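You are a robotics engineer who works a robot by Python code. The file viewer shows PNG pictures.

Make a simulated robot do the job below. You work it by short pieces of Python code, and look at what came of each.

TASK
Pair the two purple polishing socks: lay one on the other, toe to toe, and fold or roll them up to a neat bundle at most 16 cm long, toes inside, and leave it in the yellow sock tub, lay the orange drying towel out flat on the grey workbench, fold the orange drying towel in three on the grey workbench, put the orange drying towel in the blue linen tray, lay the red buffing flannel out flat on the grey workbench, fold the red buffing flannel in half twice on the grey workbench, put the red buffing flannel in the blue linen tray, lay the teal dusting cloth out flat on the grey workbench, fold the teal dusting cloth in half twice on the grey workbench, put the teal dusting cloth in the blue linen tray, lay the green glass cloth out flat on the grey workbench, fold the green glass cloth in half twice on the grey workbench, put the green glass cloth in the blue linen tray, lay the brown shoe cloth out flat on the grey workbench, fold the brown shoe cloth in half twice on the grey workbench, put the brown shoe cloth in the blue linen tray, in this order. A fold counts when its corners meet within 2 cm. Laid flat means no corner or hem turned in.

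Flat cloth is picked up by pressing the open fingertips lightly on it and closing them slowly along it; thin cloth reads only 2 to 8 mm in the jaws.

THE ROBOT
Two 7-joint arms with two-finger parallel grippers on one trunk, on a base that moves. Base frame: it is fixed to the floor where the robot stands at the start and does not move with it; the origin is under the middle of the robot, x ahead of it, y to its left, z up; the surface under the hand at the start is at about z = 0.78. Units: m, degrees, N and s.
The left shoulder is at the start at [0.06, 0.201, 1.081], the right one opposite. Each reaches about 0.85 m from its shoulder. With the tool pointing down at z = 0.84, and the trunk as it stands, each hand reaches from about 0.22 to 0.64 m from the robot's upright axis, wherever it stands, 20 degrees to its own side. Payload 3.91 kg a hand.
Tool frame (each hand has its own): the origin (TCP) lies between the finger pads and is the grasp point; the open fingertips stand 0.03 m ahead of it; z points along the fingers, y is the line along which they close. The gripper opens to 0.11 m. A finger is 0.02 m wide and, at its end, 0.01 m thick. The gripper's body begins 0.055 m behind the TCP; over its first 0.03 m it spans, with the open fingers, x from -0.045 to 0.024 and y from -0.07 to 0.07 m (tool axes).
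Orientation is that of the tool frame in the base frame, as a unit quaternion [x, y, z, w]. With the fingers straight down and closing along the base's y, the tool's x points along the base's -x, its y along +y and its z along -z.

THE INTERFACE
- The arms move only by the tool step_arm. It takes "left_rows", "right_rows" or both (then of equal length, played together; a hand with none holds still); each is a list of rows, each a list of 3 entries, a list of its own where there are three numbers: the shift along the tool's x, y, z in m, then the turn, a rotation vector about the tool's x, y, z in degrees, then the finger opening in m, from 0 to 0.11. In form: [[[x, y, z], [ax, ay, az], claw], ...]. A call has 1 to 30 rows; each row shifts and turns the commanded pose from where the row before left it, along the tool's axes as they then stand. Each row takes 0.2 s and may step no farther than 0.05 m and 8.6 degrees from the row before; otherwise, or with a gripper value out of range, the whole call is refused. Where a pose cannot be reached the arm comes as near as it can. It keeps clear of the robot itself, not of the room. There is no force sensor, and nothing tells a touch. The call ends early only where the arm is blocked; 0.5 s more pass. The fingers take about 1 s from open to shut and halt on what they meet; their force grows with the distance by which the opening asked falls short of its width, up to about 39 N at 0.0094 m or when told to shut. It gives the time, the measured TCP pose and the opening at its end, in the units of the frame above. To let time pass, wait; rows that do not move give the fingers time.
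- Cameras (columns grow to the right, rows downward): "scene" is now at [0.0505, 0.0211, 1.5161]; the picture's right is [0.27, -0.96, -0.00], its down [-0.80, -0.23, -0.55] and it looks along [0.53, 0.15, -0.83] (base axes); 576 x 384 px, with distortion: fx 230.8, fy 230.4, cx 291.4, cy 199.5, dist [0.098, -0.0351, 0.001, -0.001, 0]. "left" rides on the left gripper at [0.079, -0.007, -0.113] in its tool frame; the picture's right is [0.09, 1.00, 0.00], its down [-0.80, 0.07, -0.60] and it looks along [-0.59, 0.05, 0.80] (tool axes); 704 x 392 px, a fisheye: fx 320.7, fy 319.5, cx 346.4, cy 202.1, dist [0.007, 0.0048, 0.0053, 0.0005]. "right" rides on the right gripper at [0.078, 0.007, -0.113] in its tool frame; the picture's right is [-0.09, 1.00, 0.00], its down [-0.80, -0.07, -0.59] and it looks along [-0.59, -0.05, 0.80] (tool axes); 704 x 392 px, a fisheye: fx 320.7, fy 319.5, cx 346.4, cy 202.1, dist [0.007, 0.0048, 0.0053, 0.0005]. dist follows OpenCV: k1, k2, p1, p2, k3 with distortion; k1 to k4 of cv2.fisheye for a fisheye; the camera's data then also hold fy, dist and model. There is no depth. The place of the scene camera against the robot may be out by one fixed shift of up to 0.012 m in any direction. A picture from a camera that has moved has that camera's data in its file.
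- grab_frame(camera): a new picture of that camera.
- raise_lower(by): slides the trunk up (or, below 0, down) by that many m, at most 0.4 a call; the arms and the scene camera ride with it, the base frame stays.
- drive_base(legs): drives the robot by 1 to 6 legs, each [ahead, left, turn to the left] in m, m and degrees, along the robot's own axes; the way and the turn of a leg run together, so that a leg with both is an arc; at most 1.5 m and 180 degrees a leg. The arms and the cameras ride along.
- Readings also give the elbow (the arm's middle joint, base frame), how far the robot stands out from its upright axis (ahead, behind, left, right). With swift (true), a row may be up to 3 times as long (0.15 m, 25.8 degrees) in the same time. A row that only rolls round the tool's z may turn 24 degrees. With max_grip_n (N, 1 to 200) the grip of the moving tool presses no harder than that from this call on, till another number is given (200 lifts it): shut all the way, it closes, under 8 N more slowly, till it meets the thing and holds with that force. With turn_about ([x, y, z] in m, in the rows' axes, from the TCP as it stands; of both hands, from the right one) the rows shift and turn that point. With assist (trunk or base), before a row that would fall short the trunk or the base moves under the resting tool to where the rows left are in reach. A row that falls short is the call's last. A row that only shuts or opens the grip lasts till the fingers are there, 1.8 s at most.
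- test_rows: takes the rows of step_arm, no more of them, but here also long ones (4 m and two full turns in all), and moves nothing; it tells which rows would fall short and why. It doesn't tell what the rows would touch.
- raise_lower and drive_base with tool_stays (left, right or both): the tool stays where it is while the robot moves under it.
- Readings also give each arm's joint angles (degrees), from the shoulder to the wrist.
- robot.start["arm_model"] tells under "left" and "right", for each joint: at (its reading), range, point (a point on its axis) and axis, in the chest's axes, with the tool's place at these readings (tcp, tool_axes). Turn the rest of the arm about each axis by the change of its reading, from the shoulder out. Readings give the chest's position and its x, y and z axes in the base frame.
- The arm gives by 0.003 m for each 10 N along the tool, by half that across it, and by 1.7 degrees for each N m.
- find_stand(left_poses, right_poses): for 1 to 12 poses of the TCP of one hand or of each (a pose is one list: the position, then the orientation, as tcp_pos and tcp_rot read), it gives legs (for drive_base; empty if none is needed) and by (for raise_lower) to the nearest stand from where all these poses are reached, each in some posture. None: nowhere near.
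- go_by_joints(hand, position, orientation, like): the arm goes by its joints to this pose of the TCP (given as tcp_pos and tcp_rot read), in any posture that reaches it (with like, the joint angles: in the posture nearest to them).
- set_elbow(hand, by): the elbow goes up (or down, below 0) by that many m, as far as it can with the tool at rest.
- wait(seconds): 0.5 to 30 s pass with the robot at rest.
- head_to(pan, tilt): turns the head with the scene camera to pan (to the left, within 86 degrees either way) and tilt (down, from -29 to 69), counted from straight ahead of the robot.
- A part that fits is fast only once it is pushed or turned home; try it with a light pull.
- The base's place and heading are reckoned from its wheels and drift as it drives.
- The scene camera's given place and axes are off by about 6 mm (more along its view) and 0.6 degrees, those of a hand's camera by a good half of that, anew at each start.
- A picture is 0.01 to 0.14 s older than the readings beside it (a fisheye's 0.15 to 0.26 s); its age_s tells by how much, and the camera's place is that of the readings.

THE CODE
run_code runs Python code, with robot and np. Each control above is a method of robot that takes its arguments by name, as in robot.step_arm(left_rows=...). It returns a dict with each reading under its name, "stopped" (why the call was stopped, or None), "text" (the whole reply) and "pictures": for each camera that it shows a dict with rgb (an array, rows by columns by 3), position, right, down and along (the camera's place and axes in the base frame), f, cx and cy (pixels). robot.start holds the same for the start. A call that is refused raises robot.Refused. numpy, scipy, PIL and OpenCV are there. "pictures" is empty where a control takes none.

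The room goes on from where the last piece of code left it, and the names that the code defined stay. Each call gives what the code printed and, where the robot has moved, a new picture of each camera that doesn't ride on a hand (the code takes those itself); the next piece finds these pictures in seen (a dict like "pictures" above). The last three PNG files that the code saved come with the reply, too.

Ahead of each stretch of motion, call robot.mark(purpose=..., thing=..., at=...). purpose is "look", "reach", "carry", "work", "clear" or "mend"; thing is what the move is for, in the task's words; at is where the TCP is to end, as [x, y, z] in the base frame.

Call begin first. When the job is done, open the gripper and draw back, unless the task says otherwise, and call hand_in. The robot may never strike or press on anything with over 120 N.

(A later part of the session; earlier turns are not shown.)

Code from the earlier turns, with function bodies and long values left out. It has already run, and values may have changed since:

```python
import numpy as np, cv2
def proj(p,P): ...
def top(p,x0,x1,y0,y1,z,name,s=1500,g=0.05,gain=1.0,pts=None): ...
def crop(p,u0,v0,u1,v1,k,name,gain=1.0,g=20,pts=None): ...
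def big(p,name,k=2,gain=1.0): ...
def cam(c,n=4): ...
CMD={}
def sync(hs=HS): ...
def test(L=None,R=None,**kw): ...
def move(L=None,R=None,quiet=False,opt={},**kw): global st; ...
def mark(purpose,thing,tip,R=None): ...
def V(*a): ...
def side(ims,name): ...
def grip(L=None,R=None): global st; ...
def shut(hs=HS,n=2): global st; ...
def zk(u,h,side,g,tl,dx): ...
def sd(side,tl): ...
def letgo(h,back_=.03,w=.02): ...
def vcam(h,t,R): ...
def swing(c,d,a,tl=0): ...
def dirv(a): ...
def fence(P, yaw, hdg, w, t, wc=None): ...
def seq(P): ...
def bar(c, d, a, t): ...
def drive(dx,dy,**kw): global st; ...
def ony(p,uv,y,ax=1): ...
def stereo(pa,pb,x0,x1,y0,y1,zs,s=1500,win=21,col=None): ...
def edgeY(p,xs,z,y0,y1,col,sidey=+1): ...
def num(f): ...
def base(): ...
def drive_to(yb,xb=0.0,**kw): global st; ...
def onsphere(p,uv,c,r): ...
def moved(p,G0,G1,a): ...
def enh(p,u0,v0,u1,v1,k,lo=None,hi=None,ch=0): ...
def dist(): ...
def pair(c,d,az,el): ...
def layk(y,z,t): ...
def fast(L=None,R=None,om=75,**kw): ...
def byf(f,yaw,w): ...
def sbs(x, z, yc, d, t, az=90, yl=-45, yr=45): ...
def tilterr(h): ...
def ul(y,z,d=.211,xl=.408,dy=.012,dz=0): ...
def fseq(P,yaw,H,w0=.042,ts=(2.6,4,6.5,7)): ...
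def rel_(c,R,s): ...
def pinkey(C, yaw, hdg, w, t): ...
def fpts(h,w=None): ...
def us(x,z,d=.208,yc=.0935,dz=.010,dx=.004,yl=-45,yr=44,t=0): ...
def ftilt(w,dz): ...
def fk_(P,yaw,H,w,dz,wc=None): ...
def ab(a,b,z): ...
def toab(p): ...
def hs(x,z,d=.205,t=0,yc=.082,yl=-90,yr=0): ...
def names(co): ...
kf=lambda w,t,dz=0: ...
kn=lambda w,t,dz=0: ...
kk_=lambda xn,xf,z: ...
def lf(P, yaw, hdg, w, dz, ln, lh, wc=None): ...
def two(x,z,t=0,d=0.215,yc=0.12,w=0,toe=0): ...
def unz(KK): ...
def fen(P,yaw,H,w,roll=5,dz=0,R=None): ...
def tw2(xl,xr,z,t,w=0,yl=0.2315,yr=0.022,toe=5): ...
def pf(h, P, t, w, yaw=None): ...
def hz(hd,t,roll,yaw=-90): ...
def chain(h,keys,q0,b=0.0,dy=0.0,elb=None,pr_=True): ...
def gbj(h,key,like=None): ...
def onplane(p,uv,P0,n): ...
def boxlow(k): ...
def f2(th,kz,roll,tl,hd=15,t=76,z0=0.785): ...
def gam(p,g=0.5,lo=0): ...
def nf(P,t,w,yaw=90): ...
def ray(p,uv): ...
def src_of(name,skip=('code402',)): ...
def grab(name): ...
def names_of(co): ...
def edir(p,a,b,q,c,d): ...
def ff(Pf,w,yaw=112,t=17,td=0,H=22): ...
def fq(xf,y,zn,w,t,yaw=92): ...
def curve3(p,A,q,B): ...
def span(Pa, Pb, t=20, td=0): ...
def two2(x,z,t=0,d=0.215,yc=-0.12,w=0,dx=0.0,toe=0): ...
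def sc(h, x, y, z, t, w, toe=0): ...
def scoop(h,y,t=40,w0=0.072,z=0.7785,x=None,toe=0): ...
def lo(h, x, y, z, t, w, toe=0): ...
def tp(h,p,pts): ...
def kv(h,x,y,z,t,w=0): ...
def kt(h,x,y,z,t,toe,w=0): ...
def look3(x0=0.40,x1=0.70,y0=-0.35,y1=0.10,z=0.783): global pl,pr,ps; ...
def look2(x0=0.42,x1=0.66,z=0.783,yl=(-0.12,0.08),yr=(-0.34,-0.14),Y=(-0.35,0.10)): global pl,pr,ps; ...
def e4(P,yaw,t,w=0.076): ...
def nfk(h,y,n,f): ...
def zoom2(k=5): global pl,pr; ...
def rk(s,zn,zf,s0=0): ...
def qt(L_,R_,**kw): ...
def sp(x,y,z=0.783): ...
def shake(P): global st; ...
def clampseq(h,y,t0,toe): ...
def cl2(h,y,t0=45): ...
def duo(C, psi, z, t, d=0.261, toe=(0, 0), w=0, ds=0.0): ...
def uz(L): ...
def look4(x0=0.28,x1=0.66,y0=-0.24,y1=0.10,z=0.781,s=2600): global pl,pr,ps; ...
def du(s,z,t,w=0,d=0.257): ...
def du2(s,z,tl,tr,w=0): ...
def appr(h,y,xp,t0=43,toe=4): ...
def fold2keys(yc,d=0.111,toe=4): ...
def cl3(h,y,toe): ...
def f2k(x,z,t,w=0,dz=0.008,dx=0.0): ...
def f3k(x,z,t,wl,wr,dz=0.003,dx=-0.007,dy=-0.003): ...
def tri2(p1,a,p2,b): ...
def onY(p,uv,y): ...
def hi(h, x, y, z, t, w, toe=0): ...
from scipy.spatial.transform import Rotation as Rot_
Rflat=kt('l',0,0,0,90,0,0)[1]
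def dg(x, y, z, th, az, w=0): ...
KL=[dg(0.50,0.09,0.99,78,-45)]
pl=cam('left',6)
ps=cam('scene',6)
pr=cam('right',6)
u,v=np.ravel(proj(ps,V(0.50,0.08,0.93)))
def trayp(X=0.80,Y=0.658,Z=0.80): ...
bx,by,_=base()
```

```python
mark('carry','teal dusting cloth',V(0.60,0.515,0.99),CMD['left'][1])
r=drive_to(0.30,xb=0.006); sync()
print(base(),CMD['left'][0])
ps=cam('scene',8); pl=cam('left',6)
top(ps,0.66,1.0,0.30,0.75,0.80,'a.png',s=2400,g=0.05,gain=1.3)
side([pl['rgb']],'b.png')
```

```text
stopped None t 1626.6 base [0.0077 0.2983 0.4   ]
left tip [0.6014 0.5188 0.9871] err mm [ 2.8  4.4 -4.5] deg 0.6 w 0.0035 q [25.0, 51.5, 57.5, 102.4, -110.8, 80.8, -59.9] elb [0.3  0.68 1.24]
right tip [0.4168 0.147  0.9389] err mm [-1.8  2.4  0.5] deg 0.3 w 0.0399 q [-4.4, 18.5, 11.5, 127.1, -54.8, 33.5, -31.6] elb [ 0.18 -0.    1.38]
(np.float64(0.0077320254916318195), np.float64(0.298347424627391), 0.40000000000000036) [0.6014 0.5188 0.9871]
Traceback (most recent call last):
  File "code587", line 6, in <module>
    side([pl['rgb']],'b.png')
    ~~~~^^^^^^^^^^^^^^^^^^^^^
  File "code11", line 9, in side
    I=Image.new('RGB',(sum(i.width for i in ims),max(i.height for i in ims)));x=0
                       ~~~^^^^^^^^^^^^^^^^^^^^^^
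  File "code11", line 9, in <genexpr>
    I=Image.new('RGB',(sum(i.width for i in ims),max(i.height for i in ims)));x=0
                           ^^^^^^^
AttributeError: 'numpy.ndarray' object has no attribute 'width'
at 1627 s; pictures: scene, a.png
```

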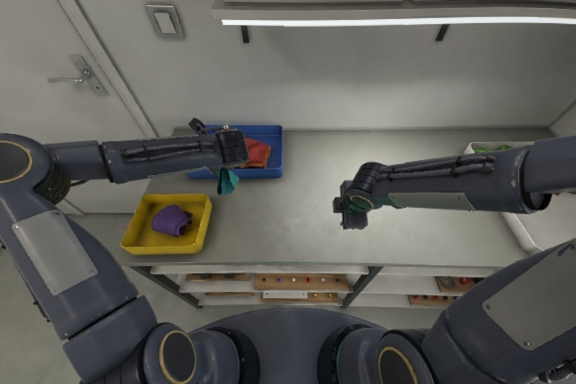

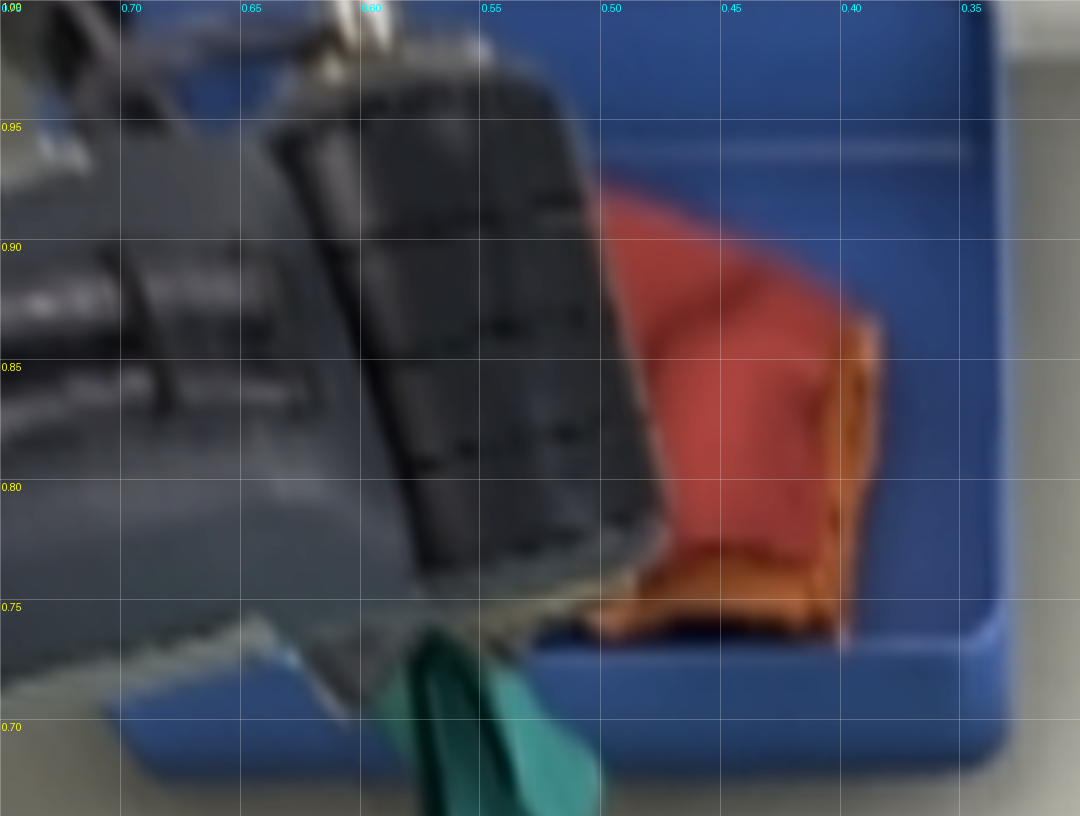

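```python
TP=trayp()
if test(TP,None):
    mark('carry','teal dusting cloth',TP[-1][0],TP[-1][1])
    move(TP[:2],None,v=0.13)
    robot.wait(seconds=0.5)
    ps=cam('scene',8); pl=cam('left',6)
    u,v=np.ravel(proj(ps,V(0.83,0.55,0.88))); crop(ps,int(u)-55,int(v)-45,int(u)+55,int(v)+40,9,'a.png',gain=1.4)
    crop(pl,60,0,660,300,2,'b.png',gain=1.3)
```

```text
test 16 every row is in reach
t 1629.8 rows 12
left tip [0.8449 0.5633 0.9941] err mm [-0.1  0.3 -0.9] deg 0.3 w 0.0035 q [11.4, 73.8, 56.1, 37.2, -110.4, 56.2, -94.0] elb [0.38 0.6  1.14]
at 1631 s; pictures: scene, a.png, b.png
```

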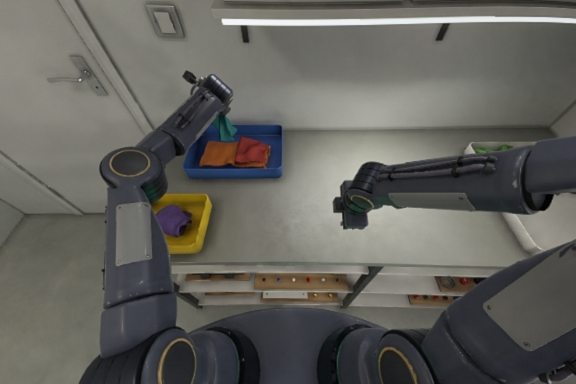

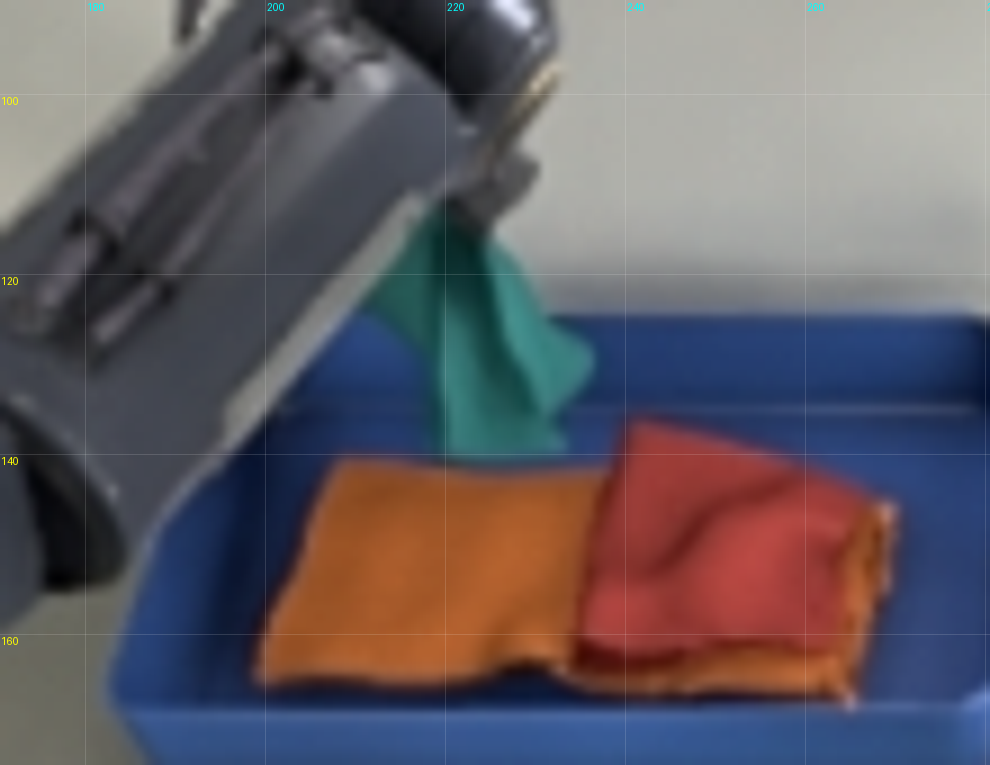

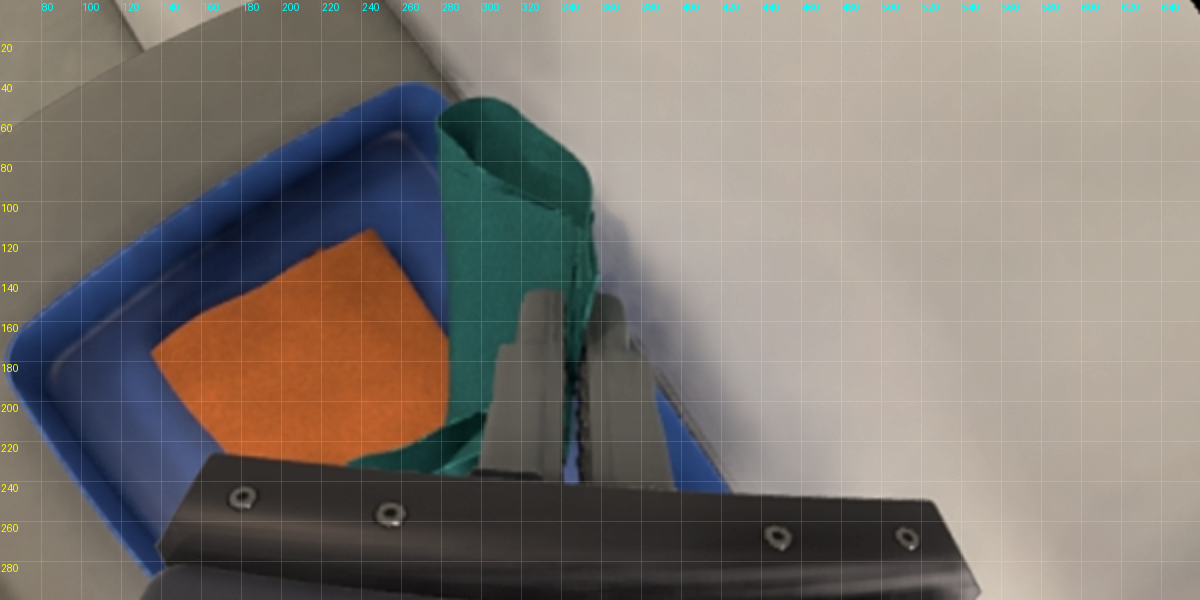

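```python
def onZ(p,uv,z):
    d=np.ravel(ray(p,uv)); o=np.array(p['position']); return np.round(o+d*(z-o[2])/d[2],3)
tip=CMD['left'][0]
print('tip px',np.round(proj(ps,tip),1))
for uv in ((220,140.5),(233,139.5),(236.5,129),(211,123)):
    print(uv,[(tuple(onZ(ps,uv,z)),round(float(np.linalg.norm(onZ(ps,uv,z)-tip)),3)) for z in (0.84,0.87,0.90,0.93)])
for uv in ((232,231),(277,60),(303,48)):
    print(uv,[(tuple(onZ(pl,uv,z)),round(float(np.linalg.norm(onZ(pl,uv,z)-tip)),3)) for z in (0.87,0.90,0.93)])
for uv in ((198.5,165),(208,141),(235,162),(240.5,136),(232,163)): print(uv,onZ(ps,uv,0.805))
```

```text
tip px [216.  107.4]
(220, 140.5) [((np.float64(0.85), np.float64(0.59), np.float64(0.84)), 0.157), ((np.float64(0.814), np.float64(0.576), np.float64(0.87)), 0.129), ((np.float64(0.779), np.float64(0.563), np.float64(0.9)), 0.116), ((np.float64(0.744), np.float64(0.549), np.float64(0.93)), 0.121)]
(233, 139.5) [((np.float64(0.857), np.float64(0.537), np.float64(0.84)), 0.158), ((np.float64(0.821), np.float64(0.526), np.float64(0.87)), 0.133), ((np.float64(0.785), np.float64(0.514), np.float64(0.9)), 0.123), ((np.float64(0.75), np.float64(0.503), np.float64(0.93)), 0.13)]
(236.5, 129) [((np.float64(0.926), np.float64(0.53), np.float64(0.84)), 0.178), ((np.float64(0.887), np.float64(0.52), np.float64(0.87)), 0.139), ((np.float64(0.848), np.float64(0.509), np.float64(0.9)), 0.109), ((np.float64(0.809), np.float64(0.498), np.float64(0.93)), 0.099)]
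(211, 123) [((np.float64(0.965), np.float64(0.648), np.float64(0.84)), 0.214), ((np.float64(0.924), np.float64(0.632), np.float64(0.87)), 0.163), ((np.float64(0.884), np.float64(0.615), np.float64(0.9)), 0.115), ((np.float64(0.843), np.float64(0.599), np.float64(0.93)), 0.074)]
(232, 231) [((np.float64(0.794), np.float64(0.565), np.float64(0.87)), 0.135), ((np.float64(0.79), np.float64(0.567), np.float64(0.9)), 0.11), ((np.float64(0.787), np.float64(0.569), np.float64(0.93)), 0.087)]
(277, 60) [((np.float64(0.926), np.float64(0.671), np.float64(0.87)), 0.184), ((np.float64(0.908), np.float64(0.661), np.float64(0.9)), 0.15), ((np.float64(0.89), np.float64(0.651), np.float64(0.93)), 0.118)]
(303, 48) [((np.float64(0.96), np.float64(0.67), np.float64(0.87)), 0.201), ((np.float64(0.938), np.float64(0.66), np.float64(0.9)), 0.165), ((np.float64(0.916), np.float64(0.651), np.float64(0.93)), 0.13)]
(198.5, 165) [0.742 0.666 0.805]
(208, 141) [0.887 0.656 0.805]
(235, 162) [0.759 0.523 0.805]
(240.5, 136) [0.922 0.519 0.805]
(232, 163) [0.754 0.534 0.805]
at 1631 s; pictures: none, as the robot has not moved
```

```python
TP=[dg(0.868,0.542,0.957,62,-47),dg(0.858,0.546,0.912,60,-45),dg(0.845,0.595,0.878,55,-32),dg(0.822,0.638,0.845,55,-13),dg(0.792,0.660,0.823,58,0)]
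if test(TP,None):
    mark('carry','teal dusting cloth',TP[-1][0],TP[-1][1])
    move(TP[:3],None,v=0.07,om=20)
    ps=cam('scene',8); pl=cam('left',6)
    u,v=np.ravel(proj(ps,V(0.83,0.55,0.84))); crop(ps,int(u)-55,int(v)-45,int(u)+55,int(v)+40,9,'a.png',gain=1.4)
    crop(pl,60,0,660,300,2,'b.png',gain=1.3)
```

```text
test 10 every row is in reach
t 1634.7 rows 13
left tip [0.8456 0.598  0.8789] err mm [0.6 3.  0.9] deg 0.2 w 0.0035 q [19.5, 81.7, 56.7, 36.4, -107.9, 44.5, -83.1] elb [0.38 0.63 1.08]
at 1635 s; pictures: scene, a.png, b.png
```

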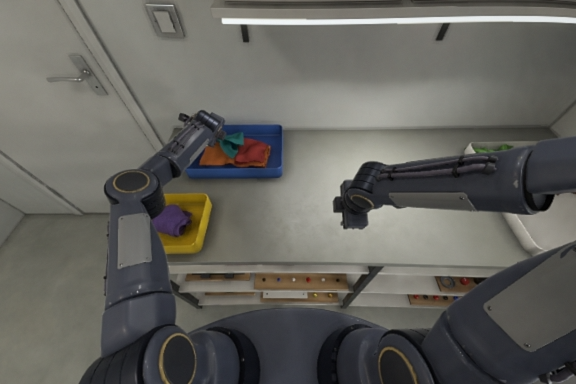

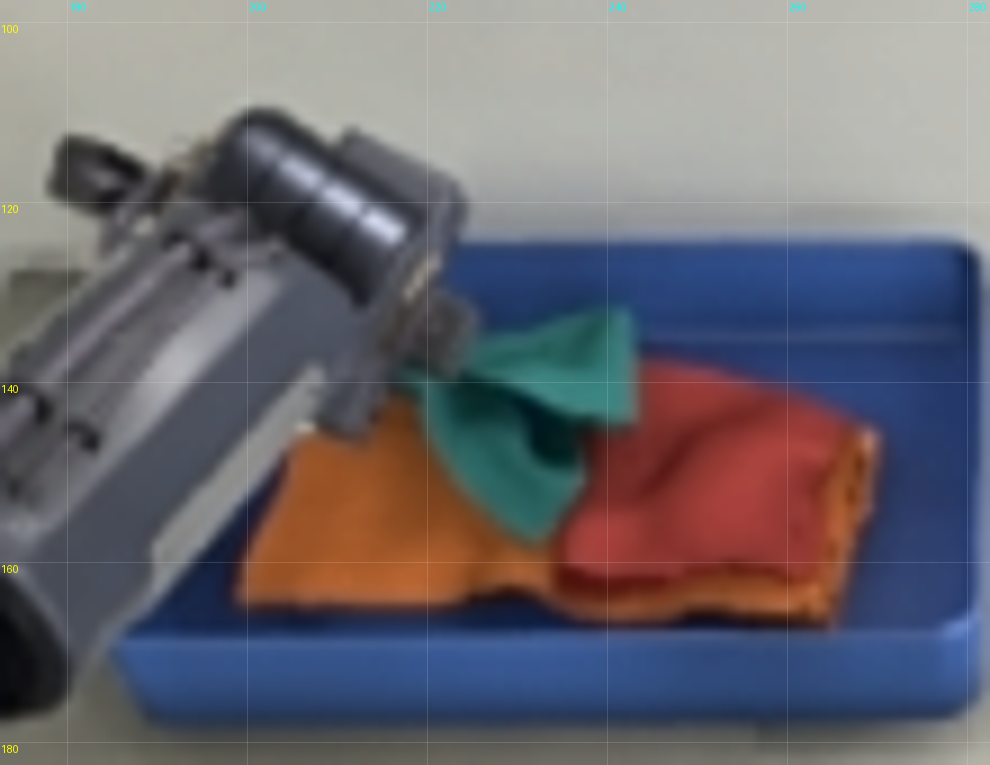

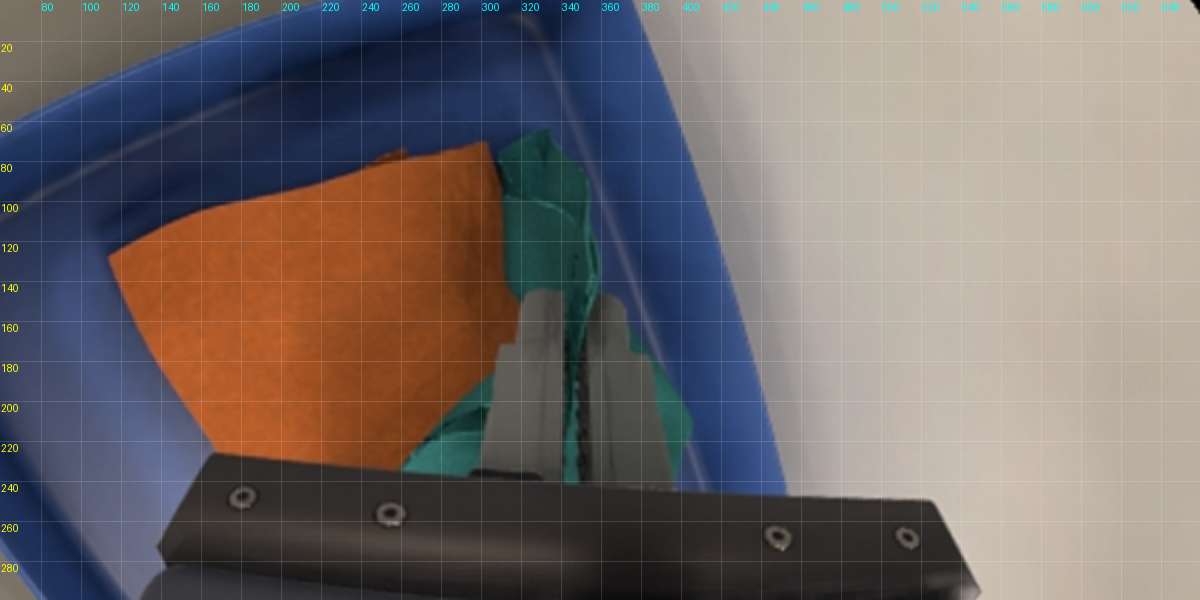

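```python
move(TP[3:],None,v=0.06,om=20)
ps=cam('scene',8); pl=cam('left',6)
u,v=np.ravel(proj(ps,V(0.83,0.55,0.84))); crop(ps,int(u)-55,int(v)-45,int(u)+55,int(v)+40,9,'a.png',gain=1.4)
crop(pl,160,0,600,260,3,'b.png',gain=1.5)
```

```text
t 1637.0 rows 10
left tip [0.7938 0.6623 0.8223] err mm [ 1.8  2.3 -0.7] deg 0.2 w 0.0035 q [29.8, 84.1, 69.3, 32.5, -90.9, 52.6, -87.4] elb [0.35 0.67 1.05]
at 1637 s; pictures: scene, a.png, b.png
```

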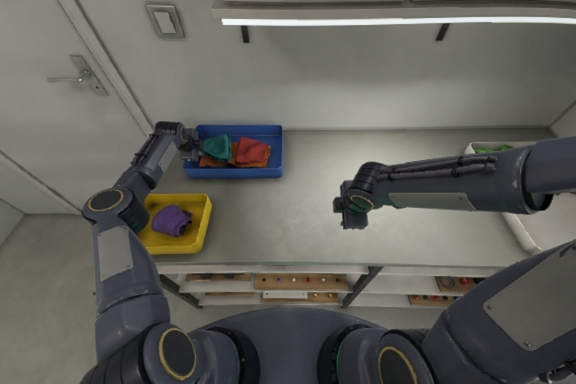

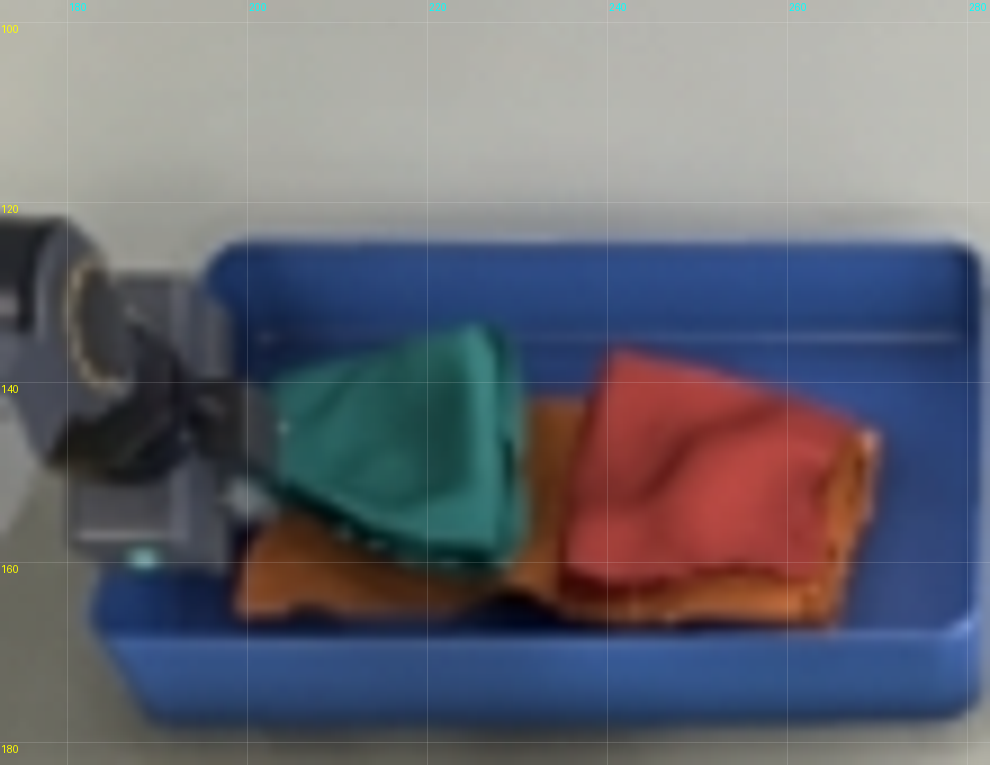

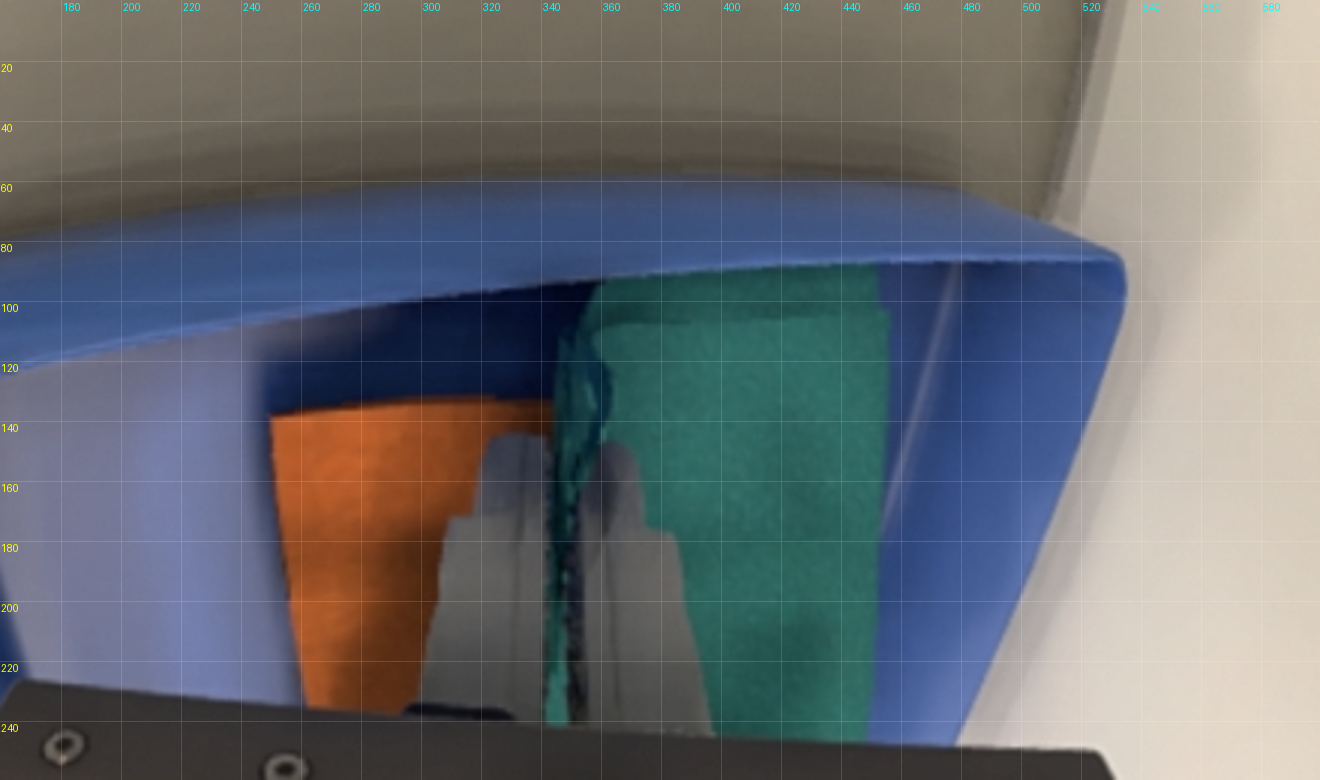

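```python
K1=[kt('l',0.789,0.657,0.816,30,0,0)]
K2=[kt('l',0.789,0.657,0.818,30,0,0.016),kt('l',0.772,0.657,0.823,28,0,0.017),kt('l',0.760,0.657,0.842,28,0,0.018),kt('l',0.745,0.655,0.885,30,0,0.03)]
if test(K1+K2,None):
    move(K1,None,v=0.04,quiet=True)
    mark('clear','teal dusting cloth',K2[-1][0],K2[-1][1])
    move(K2,None,v=0.05)
    robot.wait(seconds=0.5)
    ps=cam('scene',8); pl=cam('left',8)
    u,v=np.ravel(proj(ps,V(0.83,0.55,0.84))); crop(ps,int(u)-55,int(v)-45,int(u)+55,int(v)+40,9,'a.png',gain=1.4)
    crop(pl,260,30,520,230,5,'b.png',gain=1.8)
```

```text
test 7 every row is in reach
t 1641.3 rows 11
left tip [0.7461 0.6574 0.8872] err mm [1.1 2.4 2.2] deg 0.2 w 0.0327 q [37.7, 74.8, 71.2, 53.0, -93.3, 59.9, -75.7] elb [0.32 0.72 1.1 ]
at 1642 s; pictures: scene, a.png, b.png
```

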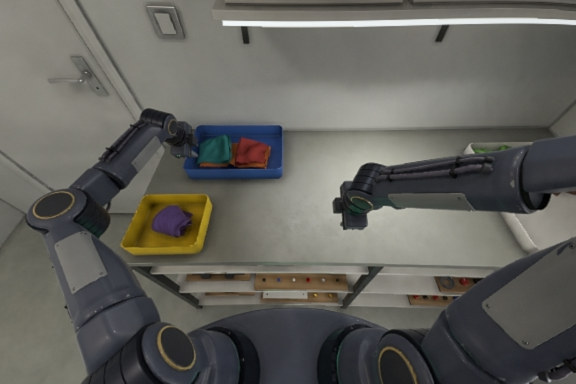

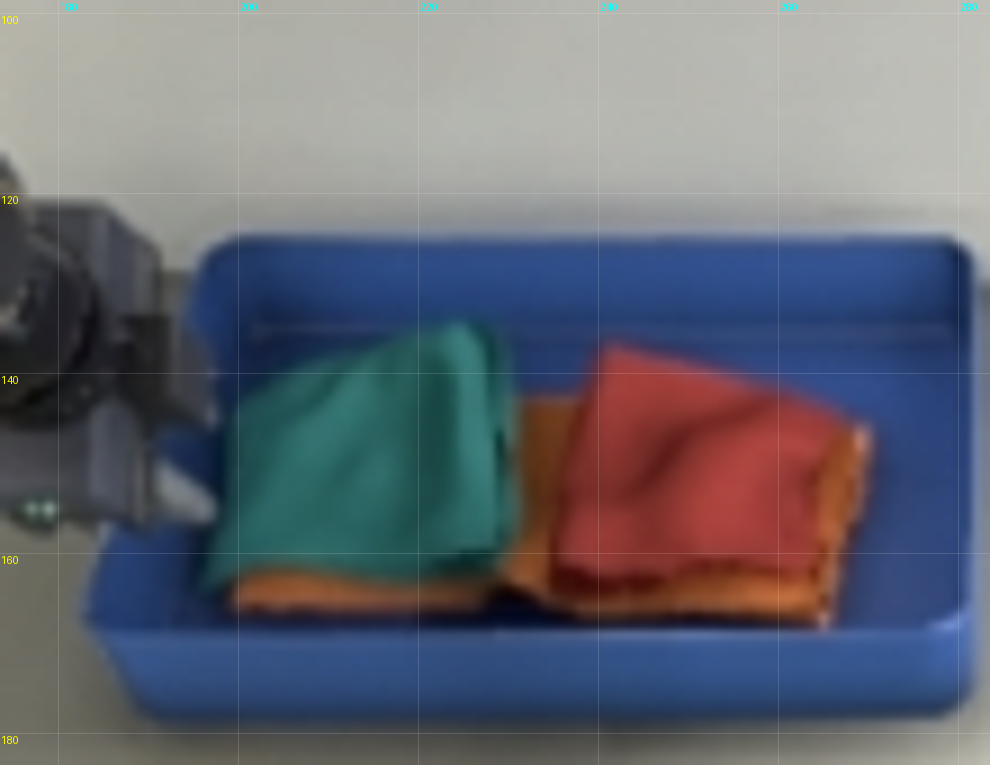

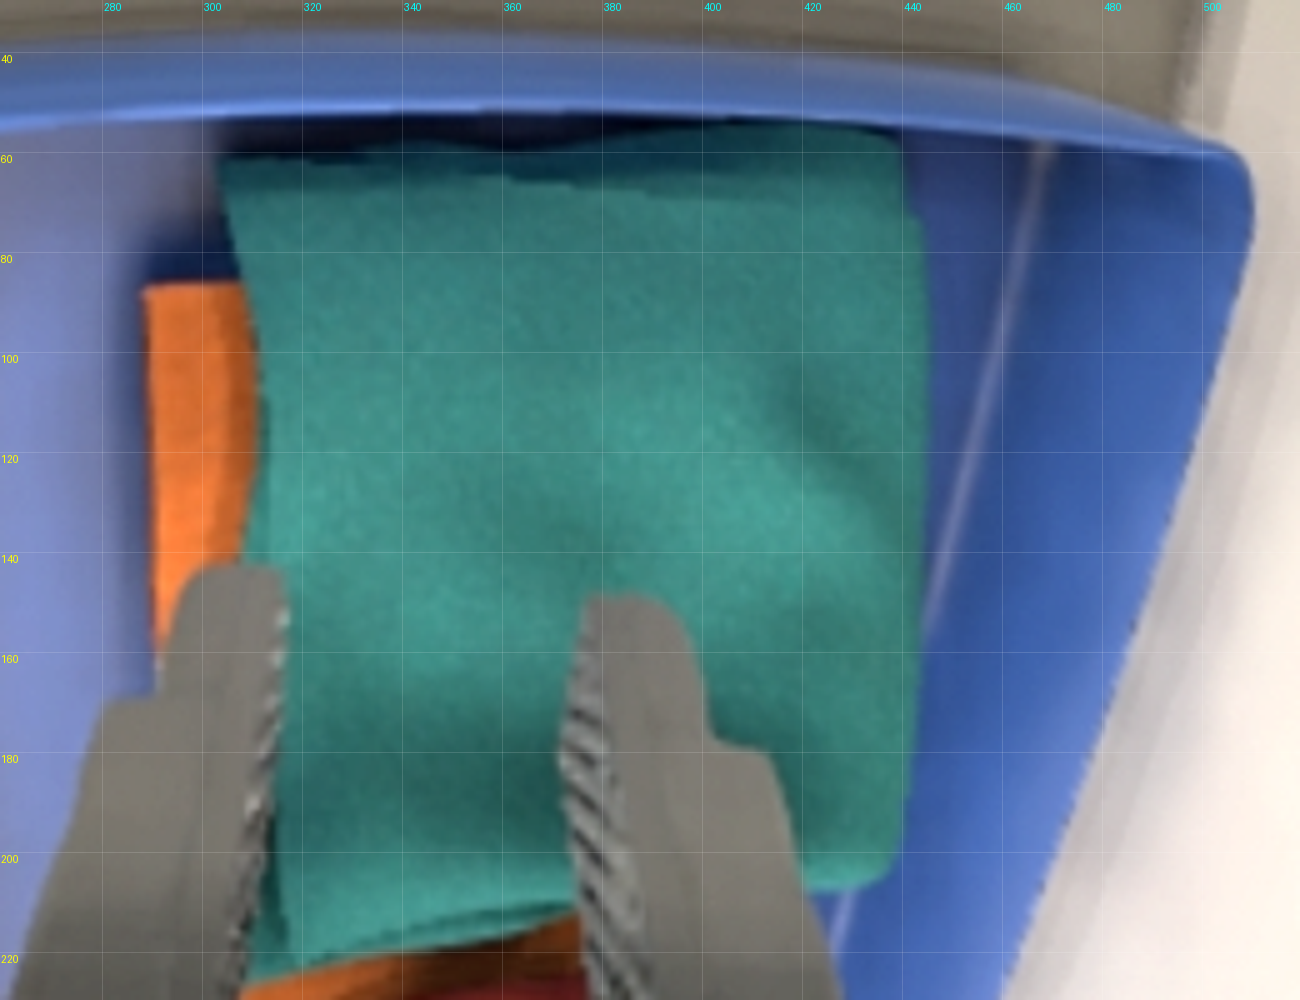

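```python
pl=cam('left',16)
crop(pl,290,45,380,95,14,'a.png',gain=3.5)
top(pl,0.72,0.84,0.64,0.72,0.80,'b.png',s=10000,g=0.01,gain=3.0)
print(pl['position'])
```

```text
[0.6663 0.7384 1.0077]
at 1642 s; pictures: a.png, b.png
```

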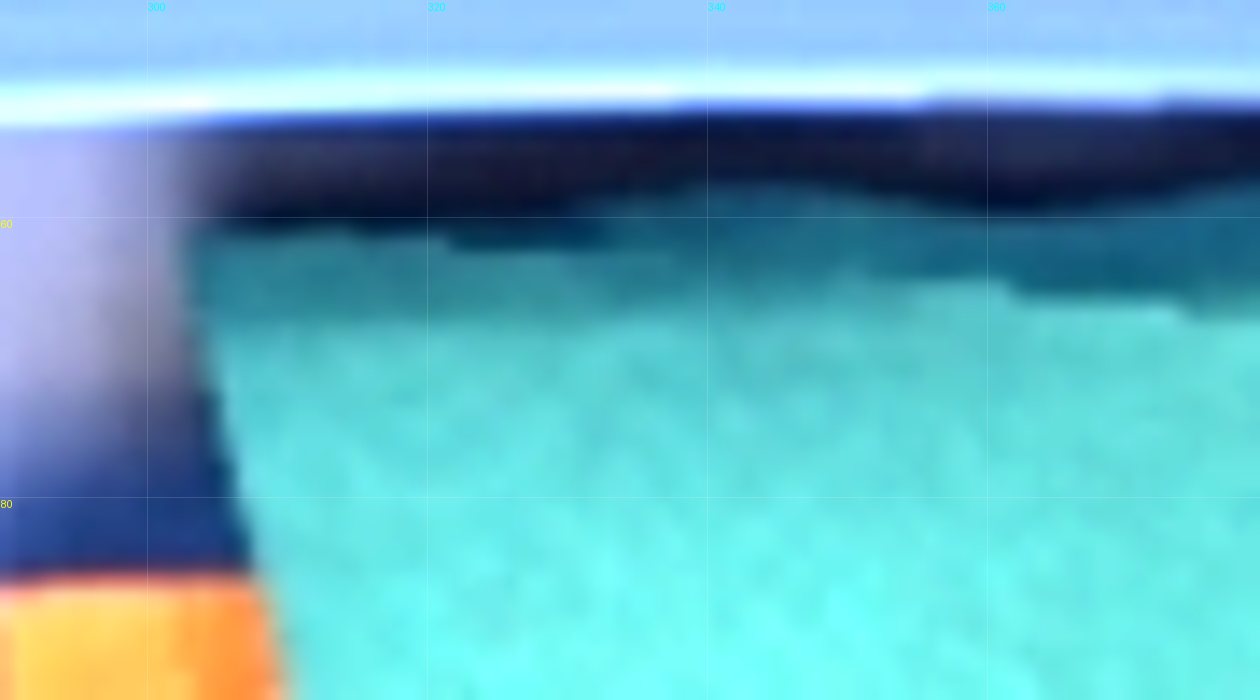

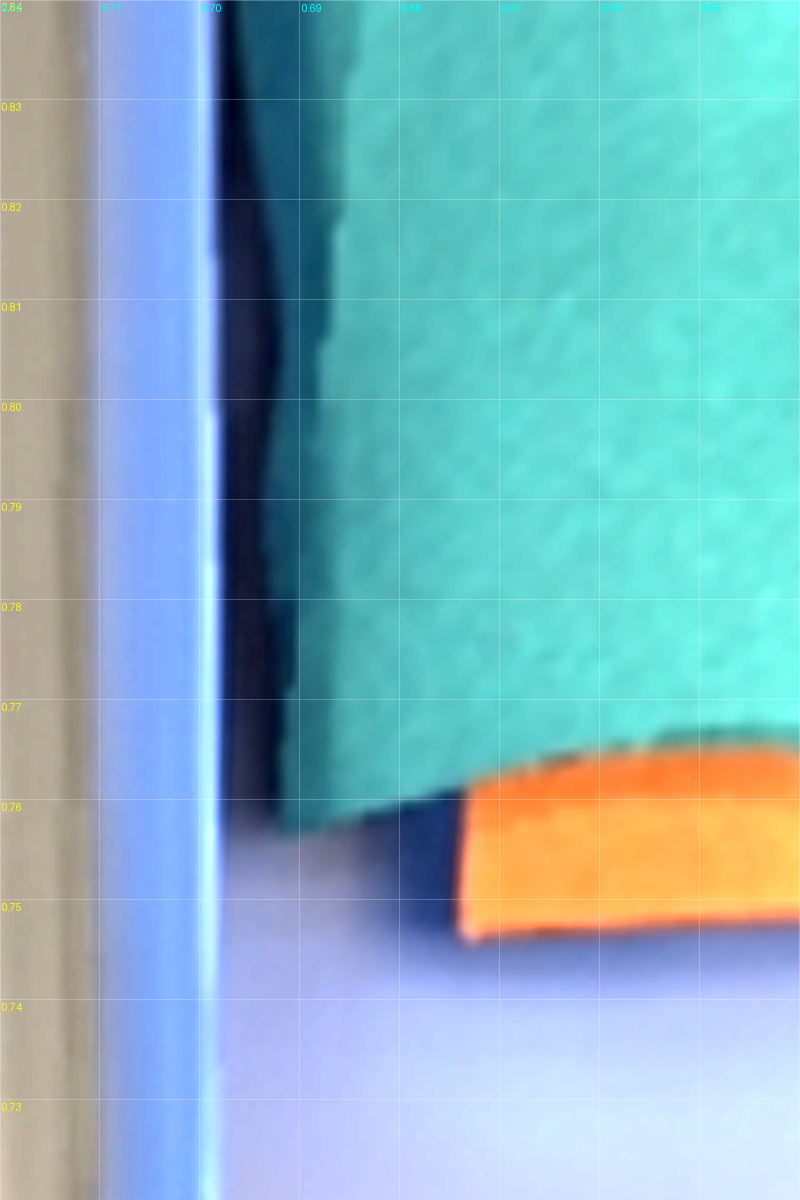

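```python
from PIL import Image
im=pl['rgb'].astype(float)[50:75,295:365]
out=[]
for ch in (1,2):
    g=np.clip((im[...,ch]-im[...,ch].min())/35,0,1)**0.8*255
    out.append(np.array(Image.fromarray(g.astype(np.uint8)).resize((70*18,25*18),Image.BICUBIC)))
Image.fromarray(np.vstack(out)).save('a.png')
np.set_printoptions(linewidth=250)
print(im[6:15,4:46:2,1].astype(int))
```

```text
[[45 41 32 25 20 17 17 16 14 13 12  9  9  8  8  8  8  8  7  8  8]
 [45 40 31 23 17 14 14 12 11 11 10  9  9  7  7  7  8  8  8  8  9]
 [45 40 30 21 15 11 10  9  9  8  7  7  7  7  6  6  7  8 10 10 15]
 [45 40 30 19 11  9  8  6  7  6  6  6  6  6  5  6 11 15 18 18 20]
 [45 41 31 19 10  6  7  8  7  6  6  8  9  8  9 10 14 20 24 22 23]
 [45 42 30 22 17 15 18 21 17 14 16 17 14 14 13 14 15 21 25 25 24]
 [44 42 31 28 29 29 32 32 30 29 31 31 19 18 19 21 20 24 28 28 27]
 [44 42 33 32 35 35 36 36 35 34 34 35 34 35 37 37 33 33 34 34 30]
 [44 41 34 34 37 37 36 35 36 35 35 36 38 39 40 40 36 35 34 35 34]]
at 1642 s; pictures: a.png
```

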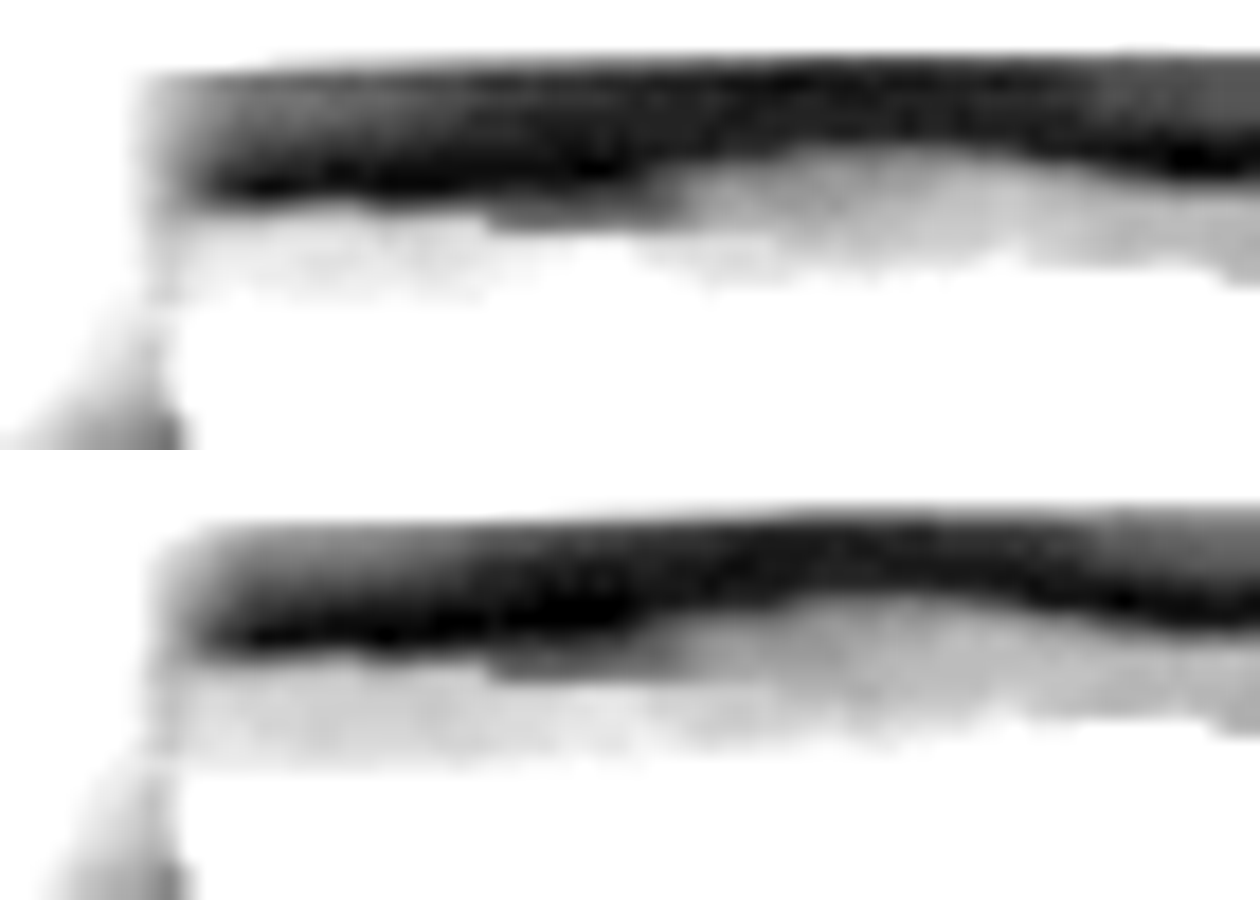

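```python
KL=[kt('l',0.70,0.62,0.94,28,0,0.04),kt('l',0.58,0.50,0.97,15,0,0.046),kt('l',0.48,0.42,0.97,5,0,0.046)]
if test(KL,None):
    mark('clear','teal dusting cloth',KL[-1][0],KL[-1][1])
    move(KL,None,v=0.22)
    mark('reach','green glass cloth',V(0.48,-0.21,0.97),KL[-1][1])
    r=drive_to(-0.33,xb=0.005); sync()
    ps=cam('scene',10)
    top(ps,0.55,0.90,-0.88,-0.40,0.79,'a.png',s=2400,g=0.05,gain=1.3)
```

```text
test 11 every row is in reach
t 1645.0 rows 10
left tip [0.4787 0.4215 0.9709] err mm [-1.3  1.5  0.9] deg 0.4 w 0.0456 q [29.1, 57.1, 75.6, 99.6, -72.3, 88.4, -27.6] elb [0.31 0.7  1.2 ]
stopped None t 1648.6 base [ 0.012  -0.3236  1.2   ]
left tip [ 0.4826 -0.1981  0.9707] err mm [-1.3  1.4  0.9] deg 0.4 w 0.0456 q [29.1, 57.0, 75.6, 99.6, -72.3, 88.4, -27.6] elb [0.31 0.07 1.2 ]
right tip [ 0.4228 -0.4727  0.939 ] err mm [-0.1 -0.4 -0.1] deg 0.0 w 0.0399 q [-4.0, 18.3, 12.1, 127.1, -54.6, 33.7, -31.8] elb [ 0.19 -0.63  1.38]
at 1649 s; pictures: scene, a.png
```

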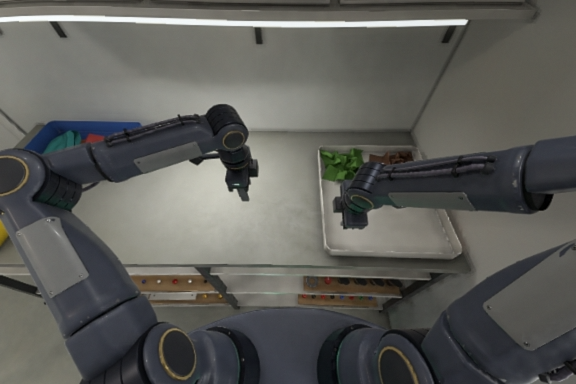

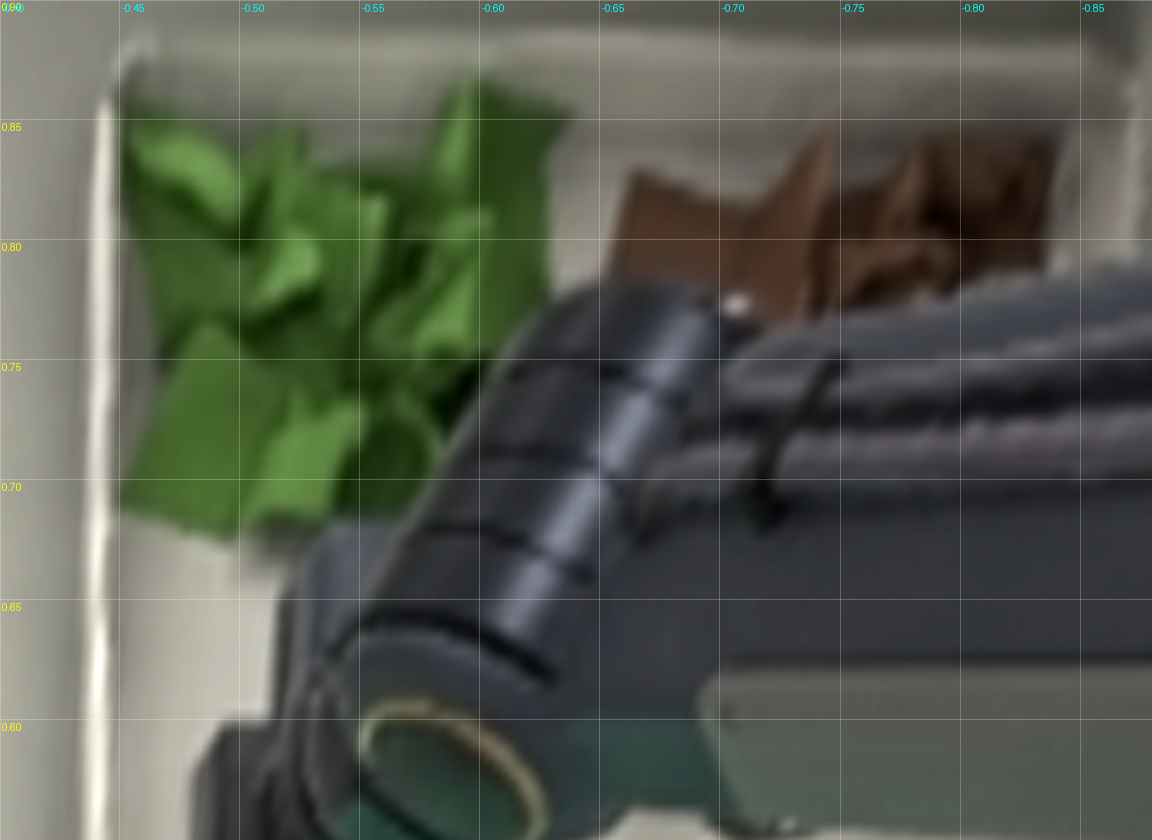

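```python
pl=cam('left',8); pr=cam('right',8)
top(pr,0.58,0.88,-0.72,-0.40,0.787,'a.png',s=3200,g=0.02,gain=1.3)
top(pl,0.58,0.88,-0.72,-0.40,0.787,'b.png',s=3200,g=0.02,gain=1.3)
Image.fromarray(np.hstack([pl['rgb'],pr['rgb']]).astype(np.uint8)).save('c.png')
```

```text
at 1649 s; pictures: a.png, b.png, c.png
```

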